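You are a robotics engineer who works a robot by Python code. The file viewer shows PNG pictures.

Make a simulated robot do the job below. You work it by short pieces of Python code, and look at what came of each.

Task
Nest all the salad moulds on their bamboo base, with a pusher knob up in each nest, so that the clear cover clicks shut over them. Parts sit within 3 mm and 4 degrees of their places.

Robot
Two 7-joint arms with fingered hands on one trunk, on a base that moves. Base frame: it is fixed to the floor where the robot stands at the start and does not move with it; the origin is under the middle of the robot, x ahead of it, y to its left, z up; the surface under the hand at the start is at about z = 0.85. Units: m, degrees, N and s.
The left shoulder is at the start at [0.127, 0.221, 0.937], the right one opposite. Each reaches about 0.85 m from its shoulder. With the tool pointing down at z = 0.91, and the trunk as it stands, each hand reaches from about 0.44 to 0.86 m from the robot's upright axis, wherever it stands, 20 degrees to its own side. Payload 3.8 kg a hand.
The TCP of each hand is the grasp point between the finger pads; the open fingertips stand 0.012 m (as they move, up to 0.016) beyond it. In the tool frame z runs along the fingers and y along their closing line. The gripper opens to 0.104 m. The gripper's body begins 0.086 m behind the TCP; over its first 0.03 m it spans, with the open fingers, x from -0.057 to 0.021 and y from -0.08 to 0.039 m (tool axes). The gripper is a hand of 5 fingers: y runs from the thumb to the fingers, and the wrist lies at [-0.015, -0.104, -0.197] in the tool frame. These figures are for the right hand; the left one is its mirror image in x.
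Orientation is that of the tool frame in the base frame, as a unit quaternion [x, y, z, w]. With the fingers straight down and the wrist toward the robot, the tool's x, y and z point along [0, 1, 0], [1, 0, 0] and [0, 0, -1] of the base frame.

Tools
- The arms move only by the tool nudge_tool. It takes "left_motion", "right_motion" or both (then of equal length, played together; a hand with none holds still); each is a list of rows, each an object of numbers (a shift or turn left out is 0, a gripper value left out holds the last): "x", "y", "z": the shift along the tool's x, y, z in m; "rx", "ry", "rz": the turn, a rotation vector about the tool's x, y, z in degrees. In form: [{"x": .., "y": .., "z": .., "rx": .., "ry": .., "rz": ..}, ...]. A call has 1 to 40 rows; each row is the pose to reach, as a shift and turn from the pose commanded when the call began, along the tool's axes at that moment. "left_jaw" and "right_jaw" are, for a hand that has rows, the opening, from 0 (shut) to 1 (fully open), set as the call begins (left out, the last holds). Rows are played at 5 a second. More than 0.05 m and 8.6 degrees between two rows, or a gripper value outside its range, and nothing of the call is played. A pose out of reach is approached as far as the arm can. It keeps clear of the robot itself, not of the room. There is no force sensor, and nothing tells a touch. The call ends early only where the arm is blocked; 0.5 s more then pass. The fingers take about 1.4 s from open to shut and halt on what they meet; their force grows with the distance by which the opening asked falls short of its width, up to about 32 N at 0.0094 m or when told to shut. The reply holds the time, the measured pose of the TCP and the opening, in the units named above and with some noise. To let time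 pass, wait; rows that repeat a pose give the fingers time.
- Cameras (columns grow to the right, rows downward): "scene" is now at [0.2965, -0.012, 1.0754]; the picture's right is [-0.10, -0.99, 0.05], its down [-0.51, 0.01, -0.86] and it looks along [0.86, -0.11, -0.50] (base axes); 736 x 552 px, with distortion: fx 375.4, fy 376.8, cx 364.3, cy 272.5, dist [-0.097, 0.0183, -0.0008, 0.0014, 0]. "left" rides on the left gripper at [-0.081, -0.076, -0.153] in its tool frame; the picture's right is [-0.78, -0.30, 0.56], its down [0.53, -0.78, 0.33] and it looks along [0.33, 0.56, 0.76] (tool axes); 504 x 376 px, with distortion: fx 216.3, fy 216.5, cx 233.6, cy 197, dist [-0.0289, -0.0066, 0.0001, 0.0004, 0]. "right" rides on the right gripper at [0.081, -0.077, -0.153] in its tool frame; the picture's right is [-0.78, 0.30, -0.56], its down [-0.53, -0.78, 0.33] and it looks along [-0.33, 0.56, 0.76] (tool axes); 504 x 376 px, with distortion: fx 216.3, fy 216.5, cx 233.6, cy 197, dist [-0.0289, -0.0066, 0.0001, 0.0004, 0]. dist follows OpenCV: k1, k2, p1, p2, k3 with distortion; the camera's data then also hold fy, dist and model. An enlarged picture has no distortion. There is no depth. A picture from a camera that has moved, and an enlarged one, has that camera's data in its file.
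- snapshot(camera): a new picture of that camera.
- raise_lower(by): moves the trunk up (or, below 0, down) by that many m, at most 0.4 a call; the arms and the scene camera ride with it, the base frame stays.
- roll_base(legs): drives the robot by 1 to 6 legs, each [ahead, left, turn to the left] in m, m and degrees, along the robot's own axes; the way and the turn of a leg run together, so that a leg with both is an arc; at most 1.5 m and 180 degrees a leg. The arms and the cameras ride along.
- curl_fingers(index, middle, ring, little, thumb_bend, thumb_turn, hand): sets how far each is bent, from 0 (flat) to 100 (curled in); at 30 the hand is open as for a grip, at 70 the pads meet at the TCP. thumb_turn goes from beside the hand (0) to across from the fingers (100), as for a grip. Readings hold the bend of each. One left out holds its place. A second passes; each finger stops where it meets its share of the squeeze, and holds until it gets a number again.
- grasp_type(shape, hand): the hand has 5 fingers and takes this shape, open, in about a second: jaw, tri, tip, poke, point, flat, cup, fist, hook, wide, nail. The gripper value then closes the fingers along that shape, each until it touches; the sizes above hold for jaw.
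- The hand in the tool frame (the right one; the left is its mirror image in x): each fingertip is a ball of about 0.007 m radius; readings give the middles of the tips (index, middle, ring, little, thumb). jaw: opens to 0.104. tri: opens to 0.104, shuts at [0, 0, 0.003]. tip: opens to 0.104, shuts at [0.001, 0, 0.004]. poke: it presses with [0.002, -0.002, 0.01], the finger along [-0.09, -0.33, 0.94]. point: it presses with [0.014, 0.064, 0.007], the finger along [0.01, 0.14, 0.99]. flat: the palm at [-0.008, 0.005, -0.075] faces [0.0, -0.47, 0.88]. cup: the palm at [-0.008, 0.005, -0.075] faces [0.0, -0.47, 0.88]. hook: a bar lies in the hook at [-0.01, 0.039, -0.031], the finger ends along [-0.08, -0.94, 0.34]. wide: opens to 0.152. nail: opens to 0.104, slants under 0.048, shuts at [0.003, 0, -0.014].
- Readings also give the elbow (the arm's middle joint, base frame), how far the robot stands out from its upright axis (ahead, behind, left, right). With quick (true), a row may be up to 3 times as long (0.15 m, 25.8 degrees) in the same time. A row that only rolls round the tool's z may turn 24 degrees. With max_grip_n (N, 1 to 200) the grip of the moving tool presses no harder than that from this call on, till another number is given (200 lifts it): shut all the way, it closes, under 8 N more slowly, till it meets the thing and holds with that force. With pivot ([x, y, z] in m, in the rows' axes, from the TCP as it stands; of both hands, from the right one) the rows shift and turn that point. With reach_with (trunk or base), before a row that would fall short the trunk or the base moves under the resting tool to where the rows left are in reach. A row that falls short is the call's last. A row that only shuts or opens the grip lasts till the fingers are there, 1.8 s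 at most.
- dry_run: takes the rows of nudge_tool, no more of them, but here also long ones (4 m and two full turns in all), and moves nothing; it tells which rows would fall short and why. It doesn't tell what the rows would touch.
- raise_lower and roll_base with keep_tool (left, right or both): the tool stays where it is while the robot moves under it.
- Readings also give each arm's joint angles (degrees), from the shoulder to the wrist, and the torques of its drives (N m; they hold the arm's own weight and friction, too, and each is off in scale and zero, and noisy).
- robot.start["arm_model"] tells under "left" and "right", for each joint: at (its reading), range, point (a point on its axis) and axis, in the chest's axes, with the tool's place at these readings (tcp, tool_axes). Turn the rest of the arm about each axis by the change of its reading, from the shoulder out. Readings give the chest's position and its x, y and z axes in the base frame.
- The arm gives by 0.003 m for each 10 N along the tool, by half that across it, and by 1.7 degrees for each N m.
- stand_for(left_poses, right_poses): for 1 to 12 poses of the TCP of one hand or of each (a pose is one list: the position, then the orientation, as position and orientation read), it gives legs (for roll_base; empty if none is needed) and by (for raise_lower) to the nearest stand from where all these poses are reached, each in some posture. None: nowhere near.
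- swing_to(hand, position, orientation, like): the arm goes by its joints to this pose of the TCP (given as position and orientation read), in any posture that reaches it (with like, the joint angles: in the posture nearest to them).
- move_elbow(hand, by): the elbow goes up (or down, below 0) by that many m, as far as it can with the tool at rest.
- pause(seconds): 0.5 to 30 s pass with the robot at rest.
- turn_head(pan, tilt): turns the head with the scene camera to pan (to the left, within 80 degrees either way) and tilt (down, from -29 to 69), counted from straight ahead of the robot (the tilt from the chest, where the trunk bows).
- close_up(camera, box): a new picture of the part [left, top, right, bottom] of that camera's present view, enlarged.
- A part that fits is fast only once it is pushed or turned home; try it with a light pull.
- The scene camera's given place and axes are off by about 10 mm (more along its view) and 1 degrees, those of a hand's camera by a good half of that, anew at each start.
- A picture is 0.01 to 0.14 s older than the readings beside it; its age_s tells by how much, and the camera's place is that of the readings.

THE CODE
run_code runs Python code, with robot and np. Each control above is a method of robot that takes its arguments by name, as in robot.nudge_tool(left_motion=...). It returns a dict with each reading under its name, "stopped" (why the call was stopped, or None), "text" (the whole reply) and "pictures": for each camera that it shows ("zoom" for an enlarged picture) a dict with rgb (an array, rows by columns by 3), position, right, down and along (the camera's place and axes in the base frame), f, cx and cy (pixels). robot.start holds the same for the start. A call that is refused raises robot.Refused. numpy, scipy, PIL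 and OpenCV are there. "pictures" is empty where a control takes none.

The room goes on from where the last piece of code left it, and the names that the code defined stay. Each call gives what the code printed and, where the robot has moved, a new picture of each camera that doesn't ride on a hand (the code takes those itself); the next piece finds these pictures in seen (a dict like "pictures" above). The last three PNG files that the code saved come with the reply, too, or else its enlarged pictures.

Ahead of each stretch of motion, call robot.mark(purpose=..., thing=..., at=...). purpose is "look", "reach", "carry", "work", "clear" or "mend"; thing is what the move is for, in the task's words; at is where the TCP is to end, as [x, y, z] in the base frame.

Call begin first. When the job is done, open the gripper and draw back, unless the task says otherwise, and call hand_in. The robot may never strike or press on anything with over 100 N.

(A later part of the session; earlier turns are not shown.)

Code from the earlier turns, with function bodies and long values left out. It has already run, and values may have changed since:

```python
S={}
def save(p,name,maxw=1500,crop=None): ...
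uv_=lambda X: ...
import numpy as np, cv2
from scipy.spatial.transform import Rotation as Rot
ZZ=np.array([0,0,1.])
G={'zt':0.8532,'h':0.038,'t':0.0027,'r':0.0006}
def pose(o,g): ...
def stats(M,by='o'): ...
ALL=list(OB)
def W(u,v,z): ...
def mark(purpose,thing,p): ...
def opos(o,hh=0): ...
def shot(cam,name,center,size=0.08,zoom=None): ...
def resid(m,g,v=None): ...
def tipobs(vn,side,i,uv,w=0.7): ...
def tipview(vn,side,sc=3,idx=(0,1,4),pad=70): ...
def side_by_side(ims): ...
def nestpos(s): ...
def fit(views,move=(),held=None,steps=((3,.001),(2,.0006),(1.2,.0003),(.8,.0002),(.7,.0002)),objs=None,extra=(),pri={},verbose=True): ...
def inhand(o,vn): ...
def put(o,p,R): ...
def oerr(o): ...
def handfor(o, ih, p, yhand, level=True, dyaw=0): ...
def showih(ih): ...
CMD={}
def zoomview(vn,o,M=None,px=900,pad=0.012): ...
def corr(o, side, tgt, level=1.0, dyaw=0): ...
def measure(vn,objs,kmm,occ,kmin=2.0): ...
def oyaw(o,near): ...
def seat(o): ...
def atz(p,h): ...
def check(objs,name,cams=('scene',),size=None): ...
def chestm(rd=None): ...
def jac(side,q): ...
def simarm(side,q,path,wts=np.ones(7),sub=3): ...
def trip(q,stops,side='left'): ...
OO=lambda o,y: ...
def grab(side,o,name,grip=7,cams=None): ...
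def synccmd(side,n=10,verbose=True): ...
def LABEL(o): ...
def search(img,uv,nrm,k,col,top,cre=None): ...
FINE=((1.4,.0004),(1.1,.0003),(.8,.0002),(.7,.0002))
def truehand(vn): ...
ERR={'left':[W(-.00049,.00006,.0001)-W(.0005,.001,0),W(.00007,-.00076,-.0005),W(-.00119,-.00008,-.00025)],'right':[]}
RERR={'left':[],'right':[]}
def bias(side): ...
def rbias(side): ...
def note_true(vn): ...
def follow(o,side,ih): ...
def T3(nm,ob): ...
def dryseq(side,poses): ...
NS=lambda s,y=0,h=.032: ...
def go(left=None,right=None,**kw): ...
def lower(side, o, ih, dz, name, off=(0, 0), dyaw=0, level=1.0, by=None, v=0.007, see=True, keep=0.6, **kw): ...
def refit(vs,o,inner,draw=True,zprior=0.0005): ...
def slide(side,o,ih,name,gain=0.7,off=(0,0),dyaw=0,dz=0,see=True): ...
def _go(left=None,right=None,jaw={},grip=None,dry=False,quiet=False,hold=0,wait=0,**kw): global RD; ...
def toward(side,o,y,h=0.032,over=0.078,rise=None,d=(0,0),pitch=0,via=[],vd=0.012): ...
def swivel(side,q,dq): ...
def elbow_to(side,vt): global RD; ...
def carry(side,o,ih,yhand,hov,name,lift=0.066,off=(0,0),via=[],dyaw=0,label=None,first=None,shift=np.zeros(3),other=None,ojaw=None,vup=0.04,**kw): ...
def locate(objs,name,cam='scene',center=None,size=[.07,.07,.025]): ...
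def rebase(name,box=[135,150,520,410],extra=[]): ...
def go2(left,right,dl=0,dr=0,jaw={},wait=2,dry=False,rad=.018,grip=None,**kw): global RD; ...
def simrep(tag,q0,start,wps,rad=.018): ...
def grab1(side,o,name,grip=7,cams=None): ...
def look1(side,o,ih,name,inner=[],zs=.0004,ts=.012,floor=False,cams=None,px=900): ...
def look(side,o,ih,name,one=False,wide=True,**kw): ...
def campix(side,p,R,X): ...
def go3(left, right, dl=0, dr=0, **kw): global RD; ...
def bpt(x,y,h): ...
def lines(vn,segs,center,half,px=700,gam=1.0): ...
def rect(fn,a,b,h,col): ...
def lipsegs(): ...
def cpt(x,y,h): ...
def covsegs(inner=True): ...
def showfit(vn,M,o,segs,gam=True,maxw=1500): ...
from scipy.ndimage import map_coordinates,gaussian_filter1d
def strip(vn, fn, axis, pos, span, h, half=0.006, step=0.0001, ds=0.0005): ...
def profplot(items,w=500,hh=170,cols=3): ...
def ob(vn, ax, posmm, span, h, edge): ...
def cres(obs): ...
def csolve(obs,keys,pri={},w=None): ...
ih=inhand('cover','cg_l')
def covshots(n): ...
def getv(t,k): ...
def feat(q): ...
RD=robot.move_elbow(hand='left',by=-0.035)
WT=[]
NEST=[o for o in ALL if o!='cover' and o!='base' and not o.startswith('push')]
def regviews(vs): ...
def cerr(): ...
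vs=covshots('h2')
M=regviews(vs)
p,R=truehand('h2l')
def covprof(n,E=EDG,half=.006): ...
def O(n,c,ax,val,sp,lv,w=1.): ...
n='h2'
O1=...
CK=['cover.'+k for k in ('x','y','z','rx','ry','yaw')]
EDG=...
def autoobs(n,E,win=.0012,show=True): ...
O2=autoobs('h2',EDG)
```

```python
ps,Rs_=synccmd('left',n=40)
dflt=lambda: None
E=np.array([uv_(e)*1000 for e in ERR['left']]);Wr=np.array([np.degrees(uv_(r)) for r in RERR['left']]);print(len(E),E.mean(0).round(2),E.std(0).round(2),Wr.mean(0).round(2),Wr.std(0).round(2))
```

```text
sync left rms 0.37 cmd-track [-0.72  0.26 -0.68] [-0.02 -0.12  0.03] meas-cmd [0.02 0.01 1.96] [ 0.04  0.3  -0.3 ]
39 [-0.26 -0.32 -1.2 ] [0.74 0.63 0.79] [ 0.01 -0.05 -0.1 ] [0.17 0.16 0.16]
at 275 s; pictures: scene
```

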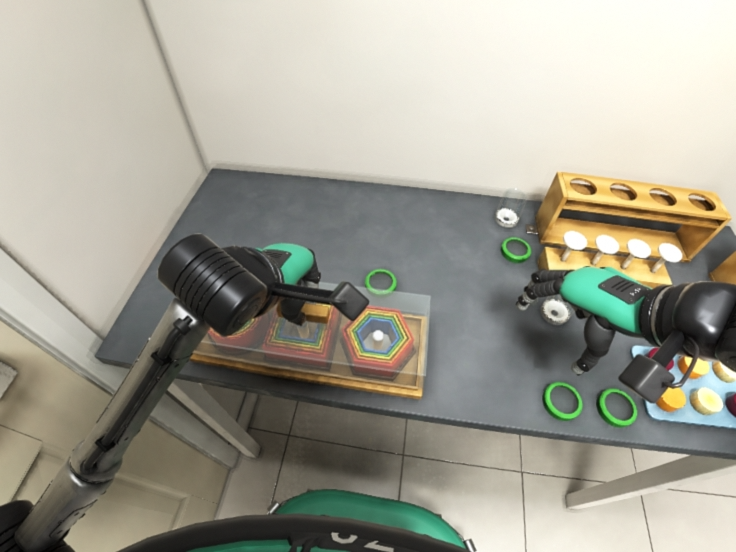

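```python
def covmove(d,rv=(0,0,0),first=None,v=.003,hold=0,grip=None):
    # shift (mm, table axes) and turn (deg, table axes) about the cover's foot centre
    to=pose('cover',G)[1];p,R=CMD['left'];D=Rot.from_rotvec(np.radians(W(*rv))).as_matrix();p2=to+W(*d)/1000+D@(p-to);R2=D@R
    wps=([(np.r_[p2[:2],p[2]-first/1000],R2,.002)] if first is not None else [])+[(p2,R2,v)]
    go(left=wps,rad=.001,w=2,hold=hold,grip=grip)
def covlook(n,ih,E=None,win=.002):
    follow('cover','left',ih);vs=covshots(n);M=regviews(vs)
    p,R=truehand(n+'l');put('cover',p+R@ih[0],R@ih[1]);print('by hand',cerr());note_true(n+'l')
    for w_ in (win,.001):
        Ob=autoobs(n,E or EDG,win=w_);r=cres(Ob);csolve(Ob,CK)
    print(cerr());ih2=inhand('cover',n+'l');showih(ih2);print('in-hand yaw',np.degrees(Rot.from_matrix(ih2[1]@ih[1].T).as_rotvec()).round(2))
    return ih2
def tqres():
    q=np.array(RD['left_joint angles']);f=feat(q);r=np.array([RD['left_joint torques'][j]-np.r_[f[j],1]@WT[j] for j in range(4)]);jz=f[:4,5]
    print('torque residuals',r.round(2),'load on the tool (down +)',round(float(r@jz/(jz@jz)),1),'N')
ih=inhand('cover','h2l');tqres()
mark('carry','clear cover',CMD['left'][0]-ZZ*.0135)
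covmove((.42,.24,-9.8),(0,-.13,-.47),first=3.5)
tqres();ih=covlook('h3',ih)
save(covprof('h3',EDG,.004),'a',1600);save(S['h3r']['rgb'],'c',900)
```

```text
torque residuals [ 1.67 -0.01 -0.04  1.11] load on the tool (down +) 3.6 N
t 276.2 stopped: None
left uv [0.4899 0.4628 0.9341] h 82.4 yaw -0.09 tilt [ 0.1  -0.06] w 0.0121 elbow [0.149 0.648 0.98 ] q [-5.1, 20.9, -23.0, 139.5, -2.9, -91.4, 31.3]
  rows 5 meas-cmd mm [-0.44  1.88 -0.41] deg [0.02 0.31 0.1 ] tq [5.61, 0.85, 2.74, 7.38, -0.61, 0.97, 0.01]
torque residuals [0.74 0.18 0.81 0.88] load on the tool (down +) 2.4 N
h3l {'base': (130, 0.18), 'redS': (63, 0.21), 'blueR': (46, 0.09), 'orangeR': (45, 0.06), 'yellowR': (33, 0.05), 'yellowS': (12, 0.05), 'yellowH': (72, 0.07), 'greenR': (50, 0.05), 'greenS': (20, 0.2), 'redH': (80, 0.08), 'greenH': (72, 0.12), 'orangeS': (40, 0.1), 'orangeH': (72, 0.06), 'redR': (51, 0.12), 'blueH': (62, 0.05)} [-0.25  0.11  1.68] [-0.005  0.091 -0.078]
h3s {'base': (86, 0.05), 'redS': (45, 0.22), 'orangeR': (5, 0.21), 'yellowS': (32, 0.04), 'yellowH': (72, 0.03), 'greenS': (11, 0.11), 'redH': (69, 0.04), 'greenH': (72, 0.07), 'blueS': (13, 0.09), 'orangeS': (29, 0.08), 'orangeH': (62, 0.05), 'redR': (12, 0.12), 'blueH': (75, 0.05)} [-0.02 -0.03  0.32] [0.    0.01  0.049]
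h3r {'base': (58, 0.17), 'redS': (36, 0.1), 'yellowS': (27, 0.08), 'yellowH': (72, 0.03), 'greenS': (24, 0.08), 'redH': (81, 0.09), 'greenH': (72, 0.05), 'blueS': (3, 0.09), 'orangeS': (33, 0.03), 'orangeH': (72, 0.07), 'blueH': (73, 0.05)} [-1.33 -1.28  0.05] [-0.066 -0.037  0.037]
by hand centre [0.03 0.98 5.03]  right end [0.82 0.98 5.  ]  left end [-0.77  0.97  5.05]  near 5.19 far 4.86
  true-cmd [0.06 0.81 0.02] [0.04 0.21 0.16] bias [-0.22 -0.11 -1.45]
res [0.24, 0.02, -0.1, -0.04, -0.03, 0.03, -0.02, 0.09, 0.14, -0.14, -0.07, 0.08, 0.17, 0.01, -0.01, -0.12, 0.5, 0.16]
{'cover.x': (-0.22, 0.1), 'cover.y': (-0.38, 0.1), 'cover.z': (0.01, 0.14), 'cover.rx': (-2.67, 1.61), 'cover.ry': (4.84, 5.02), 'cover.yaw': (0.12, 0.89)}
res [0.22, 0.03, -0.1, -0.04, -0.04, 0.03, -0.03, 0.09, 0.14, -0.13, -0.07, 0.09, 0.17, 0.01, -0.02, -0.12, 0.51, 0.16]
{'cover.x': (0.01, 0.1), 'cover.y': (-0.01, 0.1), 'cover.z': (-0.02, 0.14), 'cover.rx': (-0.19, 1.61), 'cover.ry': (0.01, 5.04), 'cover.yaw': (-0.05, 0.9)}
centre [-0.02  0.54  5.02]  right end [0.79 0.54 5.75]  left end [-0.83  0.53  4.29]  near 5.39 far 4.65
  in hand mm [-0.77 -1.16 61.43] tilt [0.21 0.55]
in-hand yaw [ 0.19 -0.26 -0.01]
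at 276 s; pictures: scene, a.png, c.png
```

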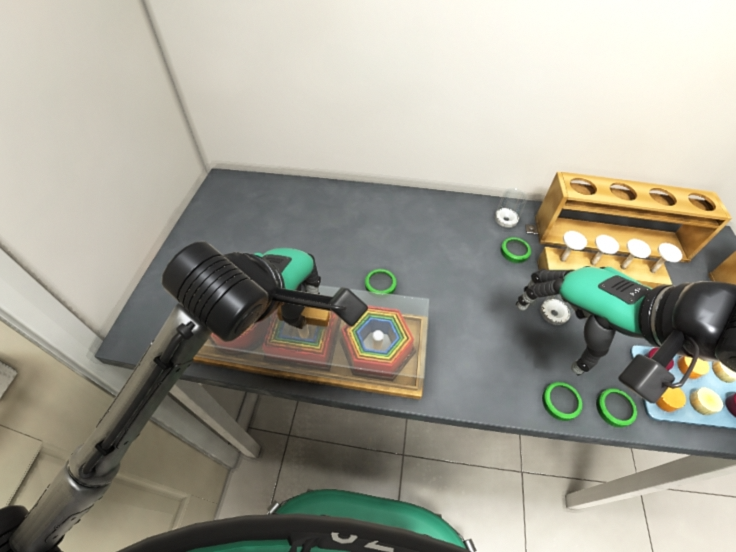

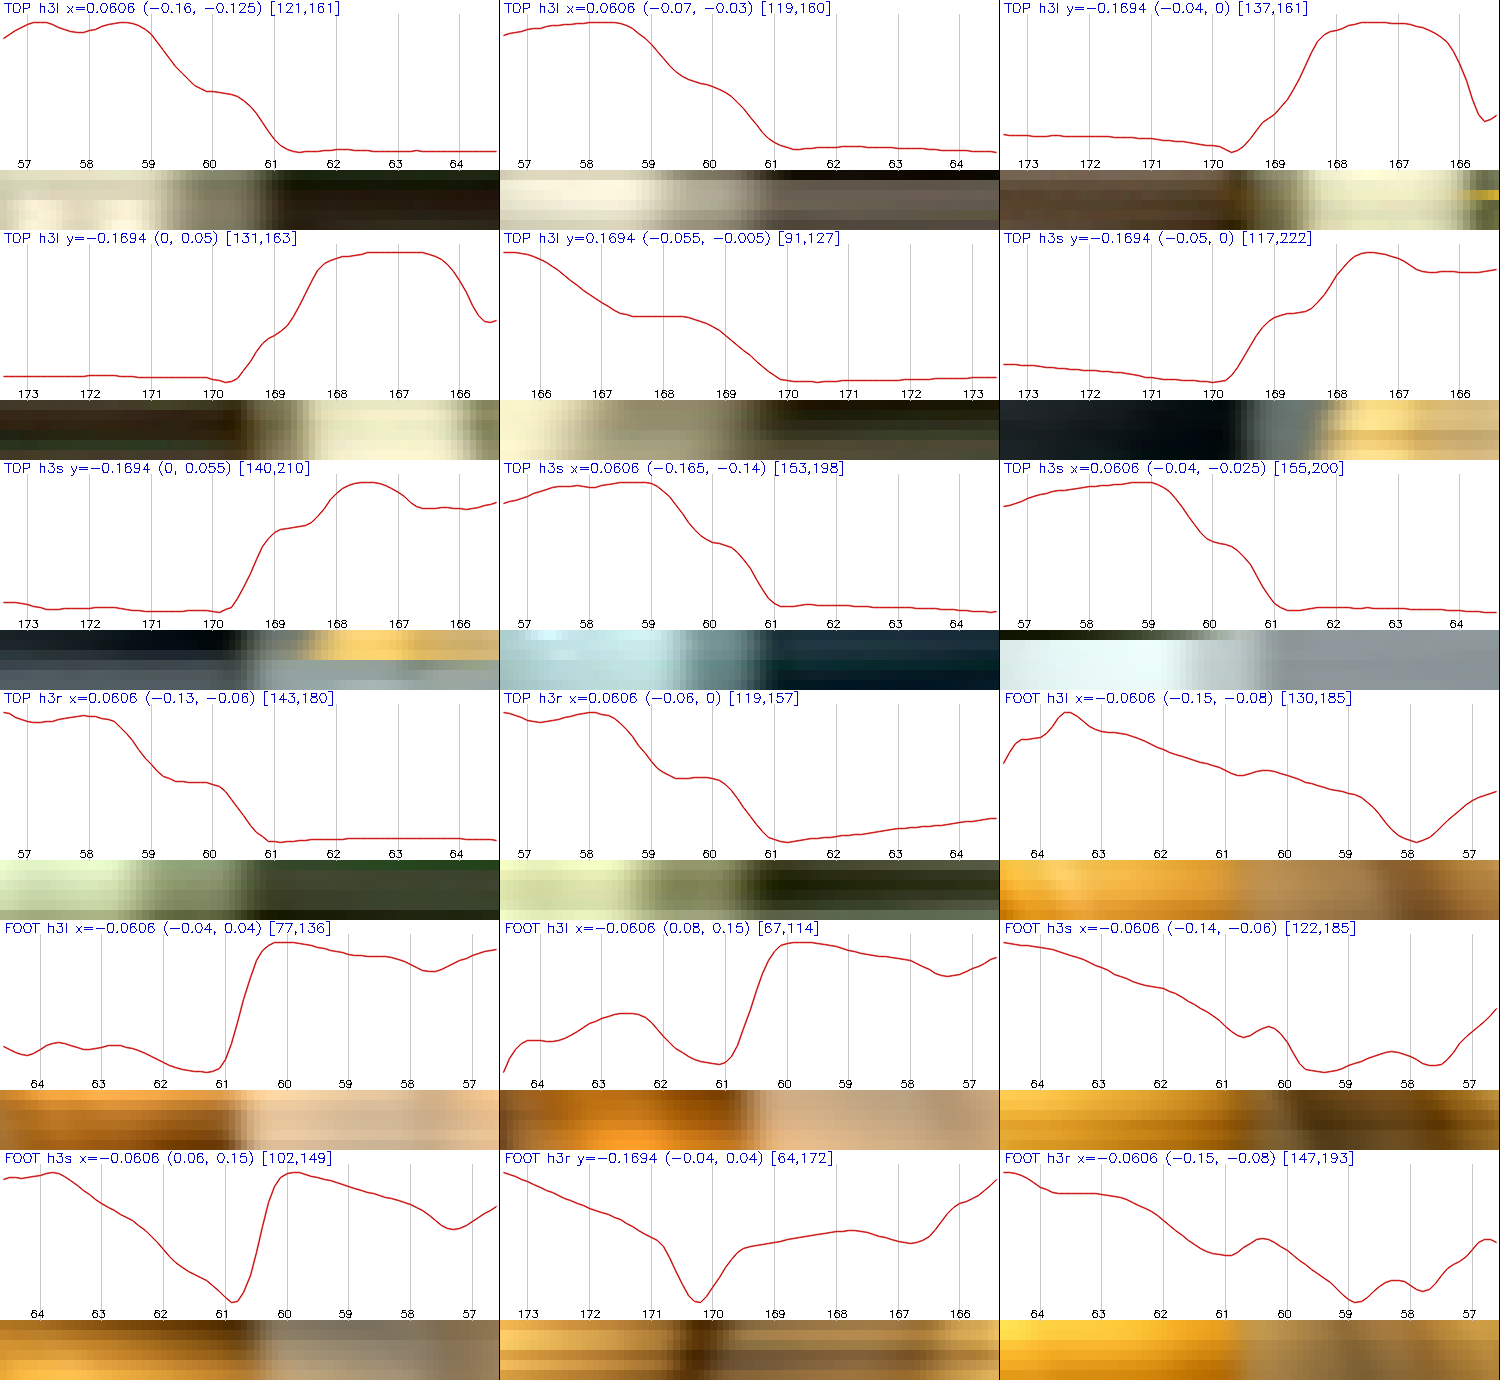

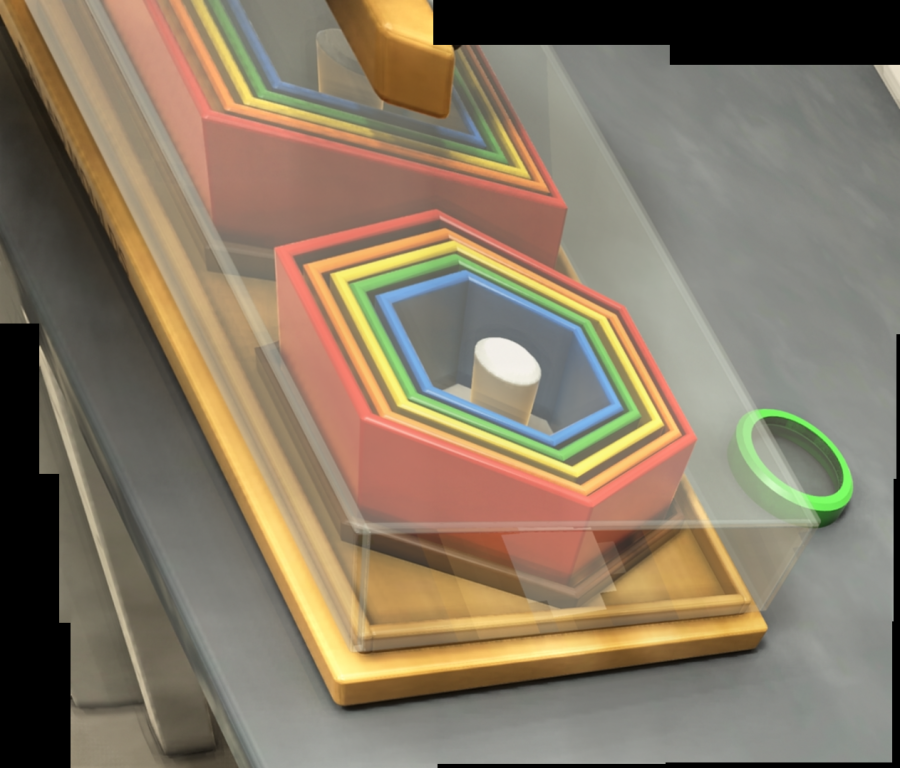

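```python
covmove((.25,.2,-4.3),(.15,-.17,-.16),first=0.2,v=.002)
tqres();ih=covlook('h4',ih)
save(covprof('h4',EDG,.004),'a',1600);save(S['h4r']['rgb'],'c',900)
```

```text
t 277.2 stopped: None
left uv [0.4904 0.4619 0.9314] h 79.7 yaw -0.50 tilt [ 0.83 -0.01] w 0.0121 elbow [0.143 0.652 0.98 ] q [-5.9, 21.4, -23.2, 139.3, -3.3, -89.7, 31.3]
  rows 4 meas-cmd mm [0.   0.86 1.18] deg [-0.07 -0.25 -0.15] tq [4.47, 0.36, 1.79, 5.7, -0.62, 0.79, 0.07]
torque residuals [-0.28 -0.35 -0.16 -0.85] load on the tool (down +) -1.5 N
h4l {'base': (131, 0.18), 'redS': (58, 0.25), 'blueR': (51, 0.1), 'orangeR': (46, 0.05), 'yellowR': (36, 0.06), 'yellowS': (9, 0.04), 'yellowH': (72, 0.07), 'greenR': (52, 0.05), 'greenS': (15, 0.3), 'redH': (81, 0.07), 'greenH': (72, 0.1), 'orangeS': (38, 0.18), 'orangeH': (72, 0.06), 'redR': (52, 0.14), 'blueH': (62, 0.05)} [-0.12  0.02  0.69] [-0.068  0.041  0.006]
h4s {'base': (80, 0.07), 'redS': (41, 0.19), 'yellowS': (29, 0.05), 'yellowH': (60, 0.03), 'greenS': (6, 0.08), 'redH': (70, 0.04), 'greenH': (72, 0.11), 'orangeS': (27, 0.08), 'orangeH': (61, 0.06), 'blueH': (75, 0.05)} [ 0.01 -0.08  0.75] [-0.02   0.014  0.046]
h4r {'base': (62, 0.24), 'redS': (37, 0.09), 'yellowS': (26, 0.08), 'yellowH': (72, 0.03), 'greenS': (19, 0.05), 'redH': (80, 0.09), 'greenH': (72, 0.03), 'blueS': (3, 0.11), 'orangeS': (27, 0.04), 'orangeH': (72, 0.05), 'blueH': (73, 0.05)} [-1.07  0.   -0.  ] [-0.061  0.01  -0.024]
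by hand centre [0.36 0.29 1.04]  right end [-0.28  0.29  1.46]  left end [1.   0.29 0.63]  near 0.82 far 1.27
  true-cmd [-0.24  0.41  0.35] [-0.   -0.2  -0.17] bias [-0.34  0.08 -1.11]
res [0.21, 0.04, -0.04, -0.19, -0.08, 0.05, 0.07, 0.16, 0.13, -0.09, -0.09, -0.02, 0.24, 0.01, 0.12, -0.2, 0.37, 0.2]
{'cover.x': (0.03, 0.1), 'cover.y': (0.26, 0.1), 'cover.z': (0.27, 0.14), 'cover.rx': (2.87, 1.71), 'cover.ry': (-4.06, 5.37), 'cover.yaw': (6.13, 0.89)}
res [0.18, 0.04, -0.12, -0.06, -0.06, 0.03, 0.05, 0.09, 0.1, -0.11, -0.06, 0.04, 0.16, 0.05, -0.06, -0.14, 0.34, 0.2]
{'cover.x': (-0.02, 0.1), 'cover.y': (-0.02, 0.1), 'cover.z': (0.02, 0.14), 'cover.rx': (0.96, 1.68), 'cover.ry': (2.93, 5.31), 'cover.yaw': (0.05, 0.89)}
centre [0.28 0.51 1.34]  right end [0.68 0.51 1.09]  left end [-0.12  0.51  1.58]  near 1.14 far 1.54
  in hand mm [-0.54 -1.25 61.13] tilt [-0.02  0.58]
in-hand yaw [ 0.03  0.23 -0.35]
at 277 s; pictures: scene, a.png, c.png
```

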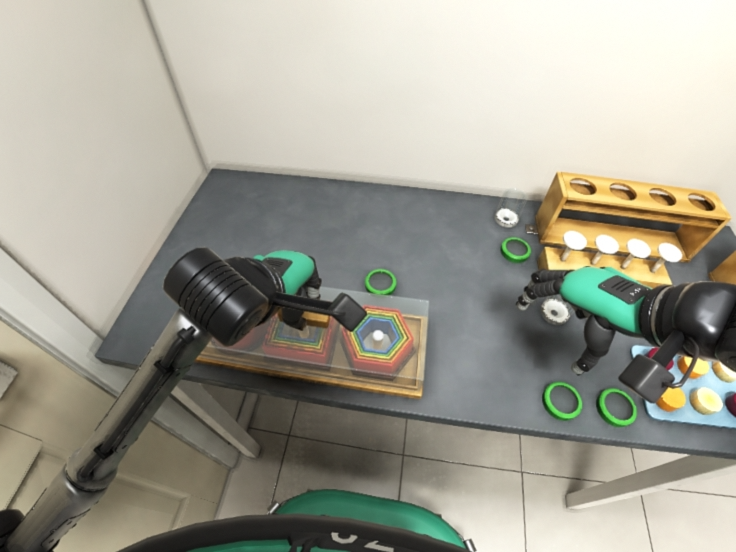

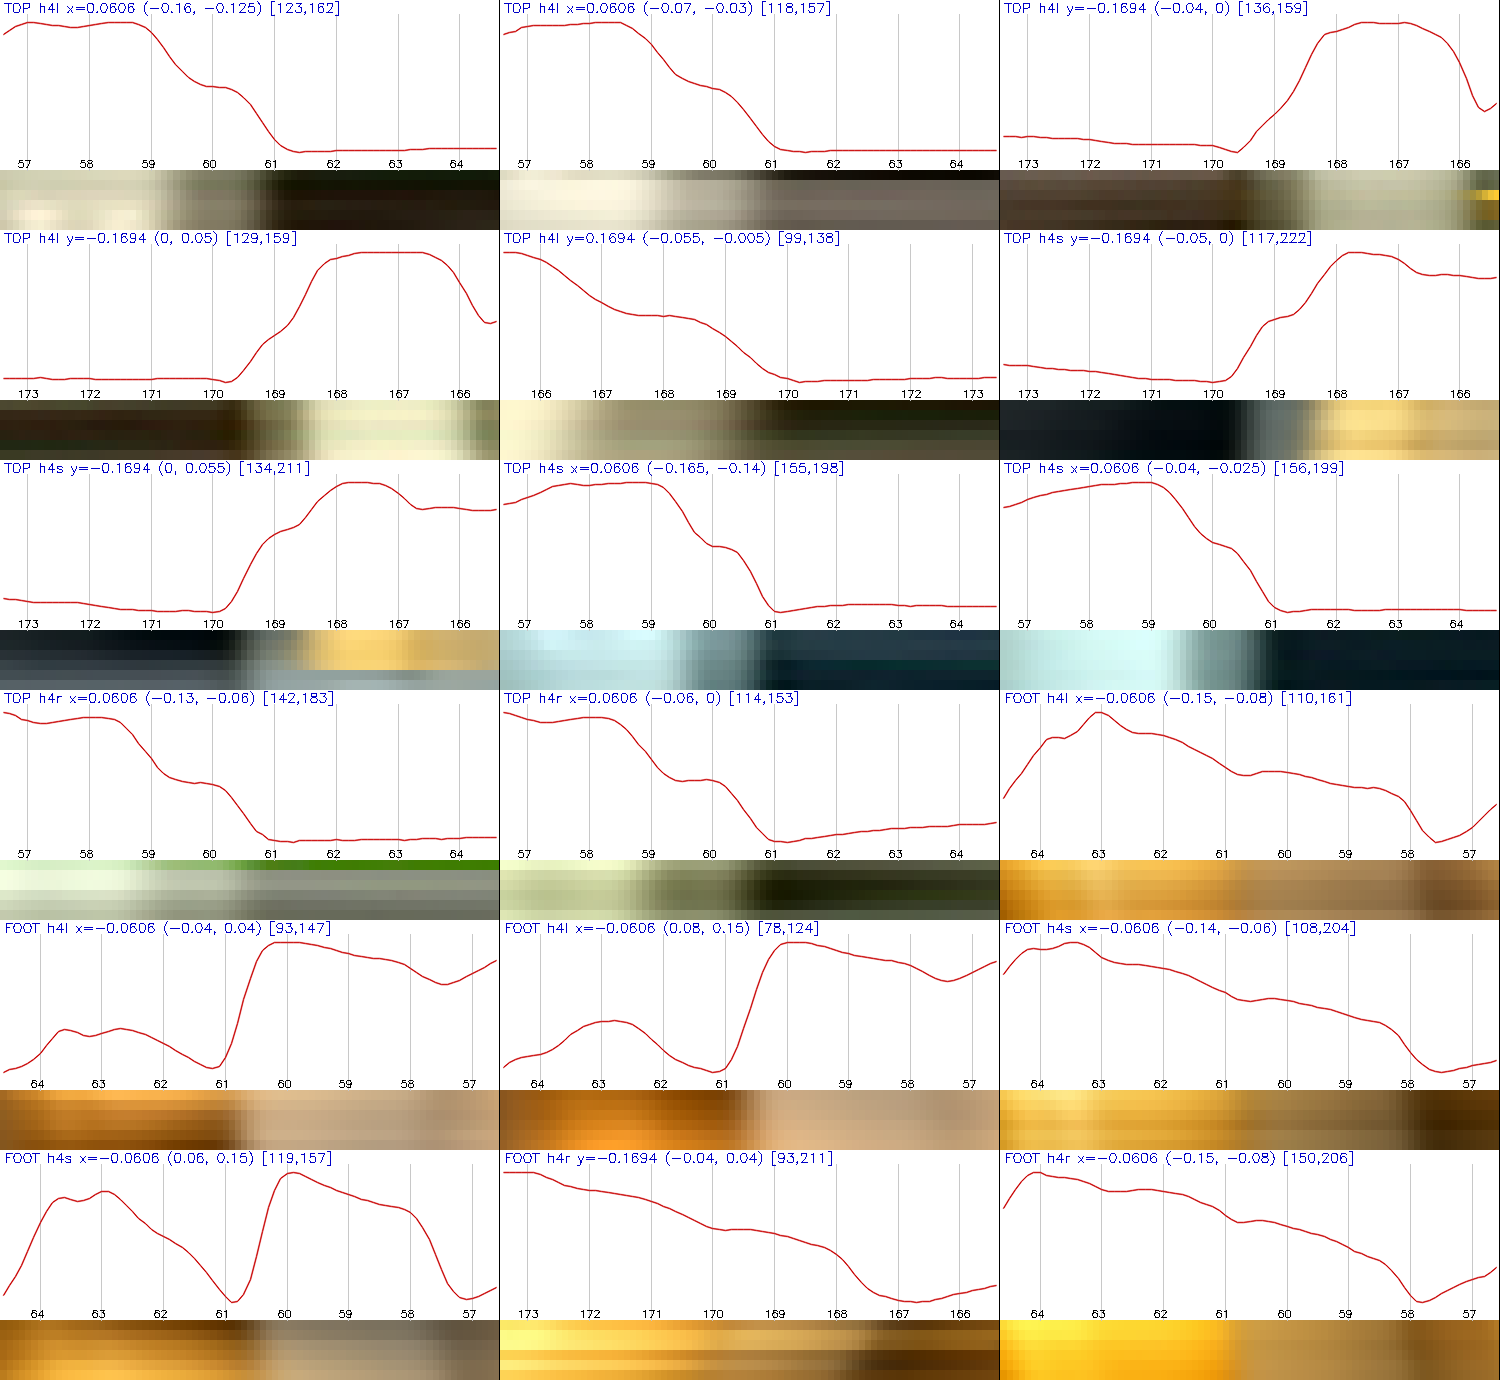

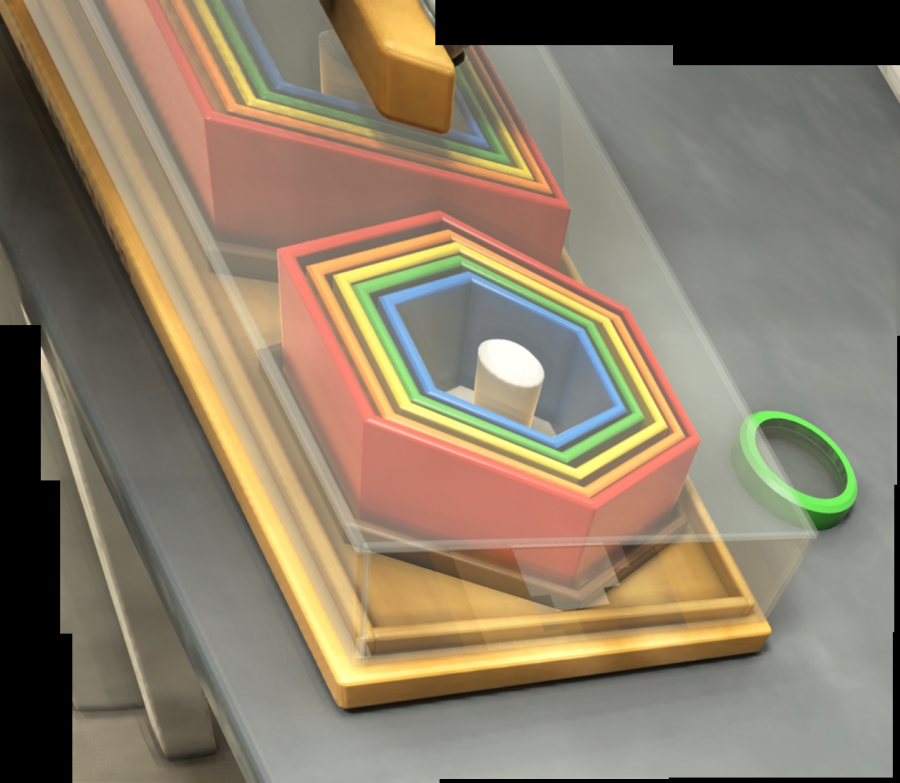

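```python
PREST=(CMD['left'][0].copy(),CMD['left'][1].copy())
mark('work','clear cover',CMD['left'][0]-ZZ*.0015)
covmove((0,0,-8.5),(0,0,.1),v=.003,hold=1)
tqres();print(RD['left_fingertips'])
def covlook2(n,E=None,win=.002):
    vs=covshots(n);M=regviews(vs)
    for w_ in (win,.001):
        Ob=autoobs(n,E or EDG,win=w_);csolve(Ob,CK)
    print(cerr());ih2=inhand('cover',n+'l');showih(ih2);p,R=truehand(n+'l');print('true-cmd',(uv_(p-CMD['left'][0])*1000).round(2))
    return ih2
put('cover',pose('cover',G)[1]-ZZ*.0007,pose('cover',G)[0])
ih=covlook2('h5')
save(covprof('h5',EDG,.004),'a',1600);save(S['h5r']['rgb'],'c',900)
```

```text
t 278.4 stopped: None
left uv [0.4903 0.4611 0.9296] h 77.9 yaw -0.50 tilt [1.14 0.06] w 0.0144 elbow [0.144 0.652 0.984] q [-6.4, 21.5, -23.2, 139.0, -3.4, -88.7, 31.5]
  rows 4 meas-cmd mm [-0.1   0.06  7.88] deg [-0.01 -0.57 -0.25] tq [1.34, 2.16, 1.21, 1.92, -0.39, -0.35, -0.04]
torque residuals [-3.35  1.43 -0.73 -4.66] load on the tool (down +) -11.2 N
[[-0.0081, 0.0133, 0.003], [0.0093, 0.0131, 0.0022], [0.0258, -0.004, -0.0658], [0.0373, -0.0051, -0.0715], [0.0002, -0.0141, 0.0016]]
h5l {'base': (131, 0.13), 'redS': (55, 0.24), 'blueR': (53, 0.1), 'orangeR': (46, 0.03), 'yellowR': (37, 0.06), 'yellowS': (5, 0.04), 'yellowH': (72, 0.07), 'greenR': (51, 0.04), 'greenS': (12, 0.3), 'redH': (81, 0.08), 'greenH': (72, 0.12), 'orangeS': (37, 0.12), 'orangeH': (72, 0.05), 'redR': (52, 0.11), 'blueH': (62, 0.07)} [ 0.38 -1.45  0.84] [-0.    -0.004  0.014]
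h5s {'base': (83, 0.05), 'redS': (45, 0.15), 'yellowS': (28, 0.07), 'yellowH': (59, 0.02), 'redH': (70, 0.03), 'greenH': (61, 0.06), 'orangeS': (26, 0.07), 'orangeH': (60, 0.06), 'blueH': (75, 0.05)} [-0.02 -0.07  0.58] [-0.011  0.018  0.056]
h5r {'base': (49, 0.19), 'redS': (36, 0.09), 'yellowS': (25, 0.09), 'yellowH': (72, 0.03), 'greenS': (19, 0.06), 'redH': (80, 0.11), 'greenH': (72, 0.05), 'orangeS': (27, 0.06), 'orangeH': (72, 0.07), 'blueH': (73, 0.06)} [-0.97 -0.05 -0.81] [-0.008 -0.023  0.017]
res [0.23, 0.08, -0.12, -0.02, -0.09, 0.02, 0.02, 0.03, 0.13, -0.2, -0.06, 0.04, 0.18, 0.08, -0.06, -0.17, 0.34, 0.14]
{'cover.x': (-0.61, 0.1), 'cover.y': (-0.36, 0.1), 'cover.z': (-0.35, 0.14), 'cover.rx': (0.27, 1.66), 'cover.ry': (1.57, 5.27), 'cover.yaw': (-0.17, 0.9)}
res [0.23, 0.08, -0.12, -0.03, -0.09, 0.02, 0.01, 0.03, 0.13, -0.2, -0.06, 0.04, 0.18, 0.09, -0.06, -0.18, 0.34, 0.14]
{'cover.x': (0.0, 0.1), 'cover.y': (-0.0, 0.1), 'cover.z': (-0.01, 0.14), 'cover.rx': (-0.1, 1.65), 'cover.ry': (-0.21, 5.25), 'cover.yaw': (-0.02, 0.89)}
centre [-0.15 -0.05  0.28]  right end [ 0.22 -0.05  0.1 ]  left end [-0.51 -0.05  0.47]  near 0.16 far 0.41
  in hand mm [ 0.02 -1.82 59.83] tilt [-0.17  0.99]
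true-cmd [-0.43 -0.53  6.51]
at 278 s; pictures: scene, a.png, c.png
```

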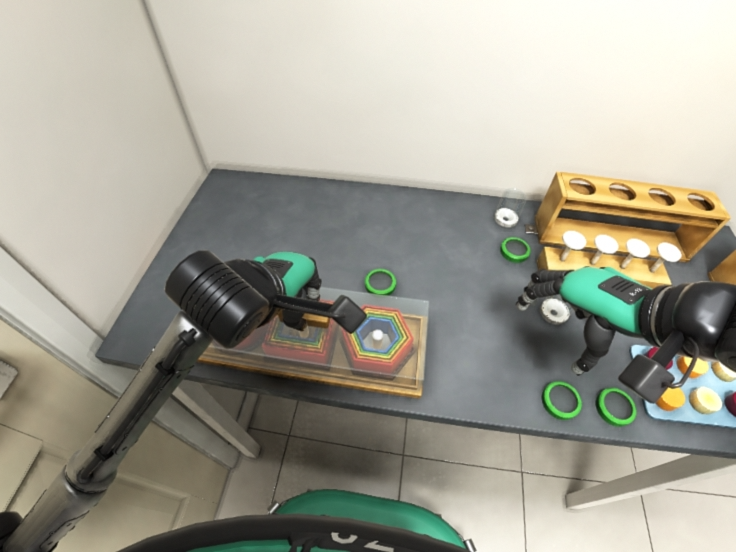

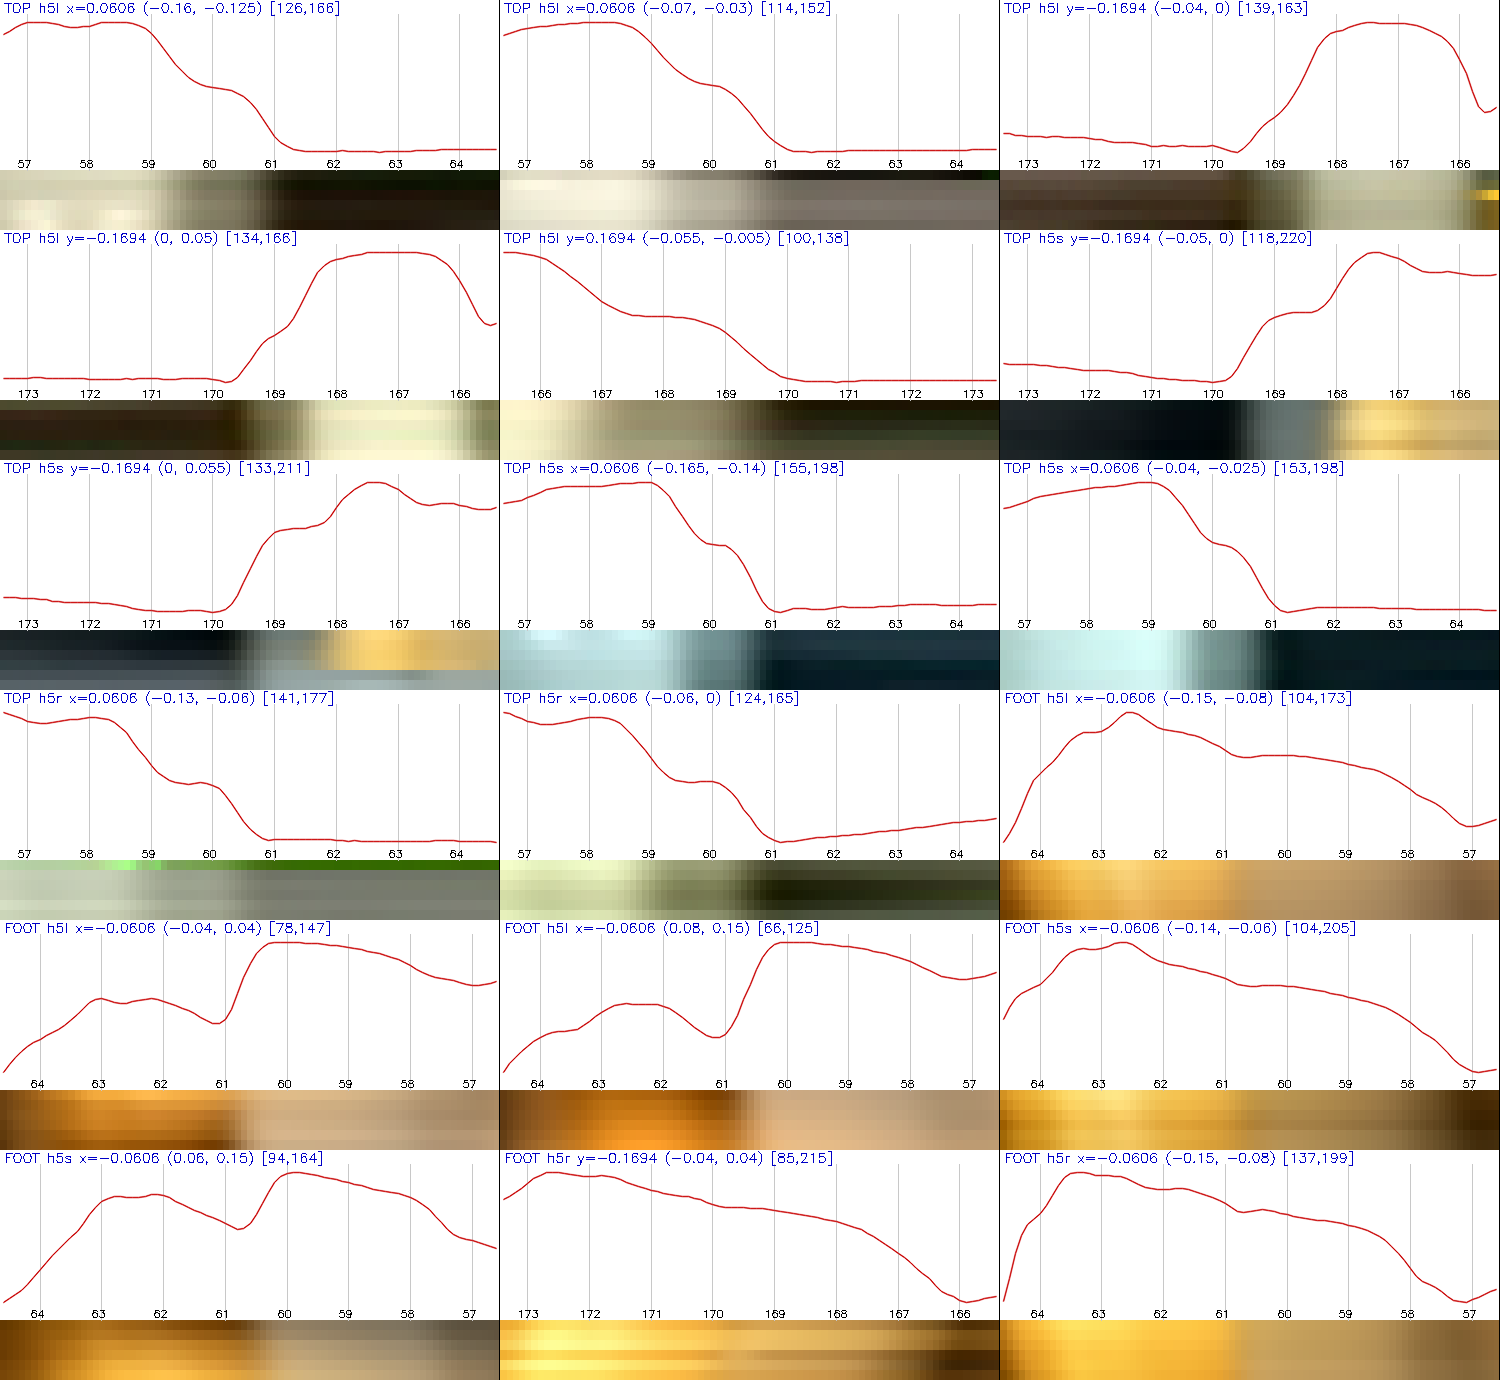

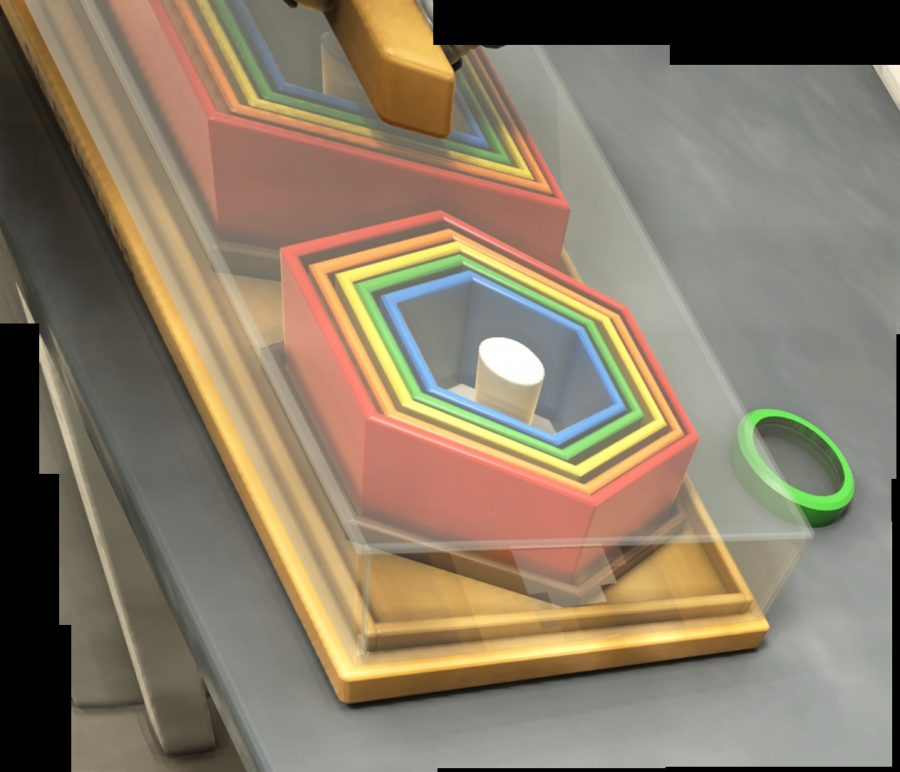

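```python
covmove((0,0,-6.0),(0,0,0),v=.003,hold=1)
tqres();print(RD['left_fingertips'])
ih=covlook2('h6')
```

```text
t 279.3 stopped: None
left uv [0.4903 0.4616 0.9273] h 75.6 yaw -0.66 tilt [ 1.52 -0.2 ] w 0.0144 elbow [0.142 0.651 0.982] q [-6.7, 21.6, -23.2, 139.0, -3.8, -88.0, 31.6]
  rows 3 meas-cmd mm [-0.11  0.6  11.58] deg [-0.26 -0.95 -0.41] tq [-1.48, 2.78, -0.05, -2.02, 0.34, -1.05, -0.14]
torque residuals [-6.14  2.04 -1.99 -8.62] load on the tool (down +) -20.6 N
[[-0.0092, 0.0128, 0.0031], [0.0093, 0.0131, 0.0022], [0.0258, -0.004, -0.0658], [0.0373, -0.0051, -0.0715], [-0.0001, -0.0138, 0.002]]
h6l {'base': (131, 0.18), 'redS': (51, 0.24), 'blueR': (53, 0.1), 'orangeR': (45, 0.04), 'yellowR': (33, 0.06), 'yellowS': (6, 0.05), 'yellowH': (72, 0.06), 'greenR': (51, 0.06), 'greenS': (10, 0.31), 'redH': (81, 0.07), 'greenH': (72, 0.1), 'orangeS': (35, 0.16), 'orangeH': (72, 0.05), 'redR': (52, 0.16), 'blueH': (63, 0.05)} [-0.19  0.2   0.78] [-0.09   0.044 -0.017]
h6s {'base': (82, 0.06), 'redS': (43, 0.21), 'yellowS': (28, 0.07), 'yellowH': (59, 0.02), 'redH': (68, 0.04), 'greenH': (60, 0.06), 'orangeS': (27, 0.11), 'orangeH': (58, 0.05), 'blueH': (77, 0.05)} [ 0.01 -0.13  0.7 ] [-0.013  0.01   0.05 ]
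h6r {'base': (51, 0.2), 'redS': (36, 0.11), 'yellowS': (23, 0.13), 'yellowH': (72, 0.03), 'greenS': (17, 0.06), 'redH': (83, 0.09), 'greenH': (72, 0.04), 'orangeS': (27, 0.04), 'orangeH': (72, 0.07), 'blueH': (73, 0.06)} [-0.93 -0.15 -0.81] [-0.016 -0.012 -0.012]
res [0.19, 0.04, -0.11, -0.08, -0.11, 0.02, 0.07, 0.02, 0.12, -0.11, -0.06, 0.04, 0.19, 0.09, -0.07, -0.19, 0.26, 0.15]
{'cover.x': (0.0, 0.1), 'cover.y': (0.02, 0.1), 'cover.z': (-0.02, 0.14), 'cover.rx': (0.49, 1.63), 'cover.ry': (0.83, 5.19), 'cover.yaw': (0.18, 0.9)}
res [0.19, 0.04, -0.11, -0.07, -0.11, 0.02, 0.07, 0.02, 0.12, -0.11, -0.06, 0.04, 0.19, 0.09, -0.07, -0.19, 0.26, 0.15]
{'cover.x': (0.0, 0.1), 'cover.y': (-0.0, 0.1), 'cover.z': (-0.0, 0.14), 'cover.rx': (-0.12, 1.63), 'cover.ry': (-0.28, 5.2), 'cover.yaw': (-0.02, 0.9)}
centre [-0.15 -0.04  0.27]  right end [ 0.25 -0.04  0.06]  left end [-0.54 -0.04  0.47]  near 0.18 far 0.35
  in hand mm [ 0.22 -2.   58.99] tilt [-0.2   1.39]
true-cmd [-0.6  -0.7  11.66]
at 279 s; pictures: scene, 1707_zoom.png, 1708_zoom.png, 1709_zoom.png
```

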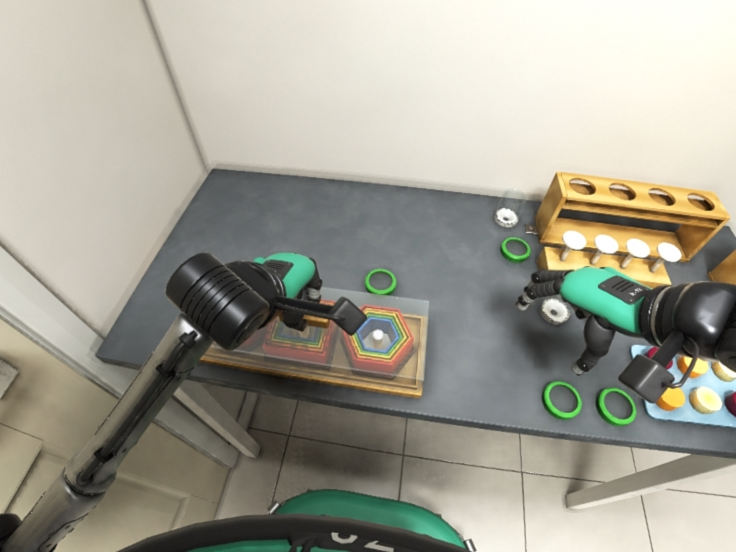

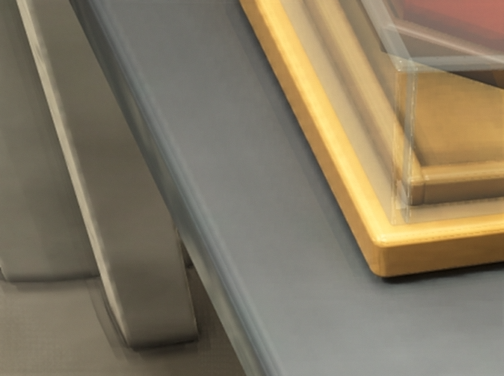

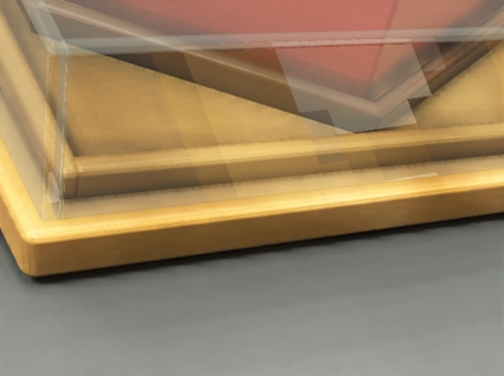

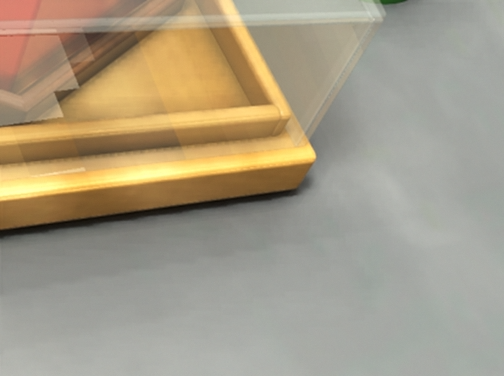

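```python
mark('work','clear cover',CMD['left'][0]+ZZ*.014)
covmove((0,0,18.0),(0,0,0),v=.005,hold=1)
tqres();print(RD['left_fingertips'])
ih=covlook2('h7',win=.003)
save(S['h7r']['rgb'],'c',900)
```

```text
t 280.5 stopped: None
left uv [0.49   0.4603 0.9296] h 77.9 yaw -0.50 tilt [0.48 0.09] w 0.0126 elbow [0.145 0.65  0.982] q [-5.9, 21.2, -23.3, 139.4, -3.4, -90.1, 31.2]
  rows 4 meas-cmd mm [-0.43 -0.72 -4.12] deg [ 0.03  0.1  -0.25] tq [7.53, 0.45, 3.42, 10.13, -1.19, 1.5, 0.13]
torque residuals [ 2.79 -0.22  1.5   3.59] load on the tool (down +) 9.0 N
[[-0.0091, 0.0142, 0.0048], [0.0086, 0.0143, 0.0034], [0.0258, -0.004, -0.0658], [0.0373, -0.0051, -0.0715], [-0.0003, -0.0147, 0.0022]]
h7l {'base': (131, 0.2), 'redS': (56, 0.26), 'blueR': (50, 0.1), 'orangeR': (45, 0.04), 'yellowR': (38, 0.05), 'yellowS': (10, 0.06), 'yellowH': (72, 0.06), 'greenR': (51, 0.04), 'greenS': (11, 0.28), 'redH': (81, 0.07), 'greenH': (72, 0.09), 'orangeS': (41, 0.14), 'orangeH': (72, 0.05), 'redR': (52, 0.13), 'blueH': (62, 0.04)} [-0.17  0.28  0.74] [-0.048  0.081 -0.003]
h7s {'base': (82, 0.05), 'redS': (42, 0.16), 'yellowS': (30, 0.05), 'yellowH': (59, 0.02), 'greenS': (4, 0.08), 'redH': (69, 0.04), 'greenH': (60, 0.06), 'blueS': (3, 0.11), 'orangeS': (26, 0.08), 'orangeH': (60, 0.07), 'blueH': (74, 0.04)} [-0.01 -0.04  0.69] [-0.014  0.029  0.053]
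h7r {'base': (55, 0.13), 'redS': (35, 0.12), 'yellowS': (25, 0.12), 'yellowH': (72, 0.02), 'greenS': (20, 0.09), 'redH': (79, 0.08), 'greenH': (72, 0.06), 'blueS': (3, 0.09), 'orangeS': (27, 0.04), 'orangeH': (72, 0.05), 'blueH': (73, 0.06)} [-1.62 -0.6   0.04] [-0.067 -0.071 -0.045]
none s x -0.0606 (-0.14, -0.06) 0
res [0.23, 0.1, -0.31, -0.42, -0.21, 0.3, 0.08, 0.36, 0.25, -0.03, -0.04, 1.45, -0.17, 0.14, -0.09, 1.16, -0.47]
{'cover.x': (-0.29, 0.1), 'cover.y': (0.27, 0.1), 'cover.z': (0.47, 0.14), 'cover.rx': (-3.62, 1.91), 'cover.ry': (-0.77, 6.19), 'cover.yaw': (-3.84, 0.9)}
none r y -0.1694 (-0.04, 0.04) 0
res [0.11, -0.0, -0.11, -0.11, -0.13, 0.1, 0.08, 0.04, 0.12, -0.06, -0.02, -0.02, 0.2, 0.04, -0.05, -0.14, 0.17]
{'cover.x': (0.32, 0.1), 'cover.y': (-0.19, 0.11), 'cover.z': (-0.44, 0.14), 'cover.rx': (3.51, 1.71), 'cover.ry': (-0.43, 5.63), 'cover.yaw': (3.92, 0.94)}
centre [-0.15  0.04  0.31]  right end [0.26 0.04 0.04]  left end [-0.56  0.04  0.57]  near 0.15 far 0.46
  in hand mm [-0.31 -0.88 61.55] tilt [0.03 0.33]
true-cmd [-0.72 -0.35 -3.77]
at 280 s; pictures: scene, c.png
```

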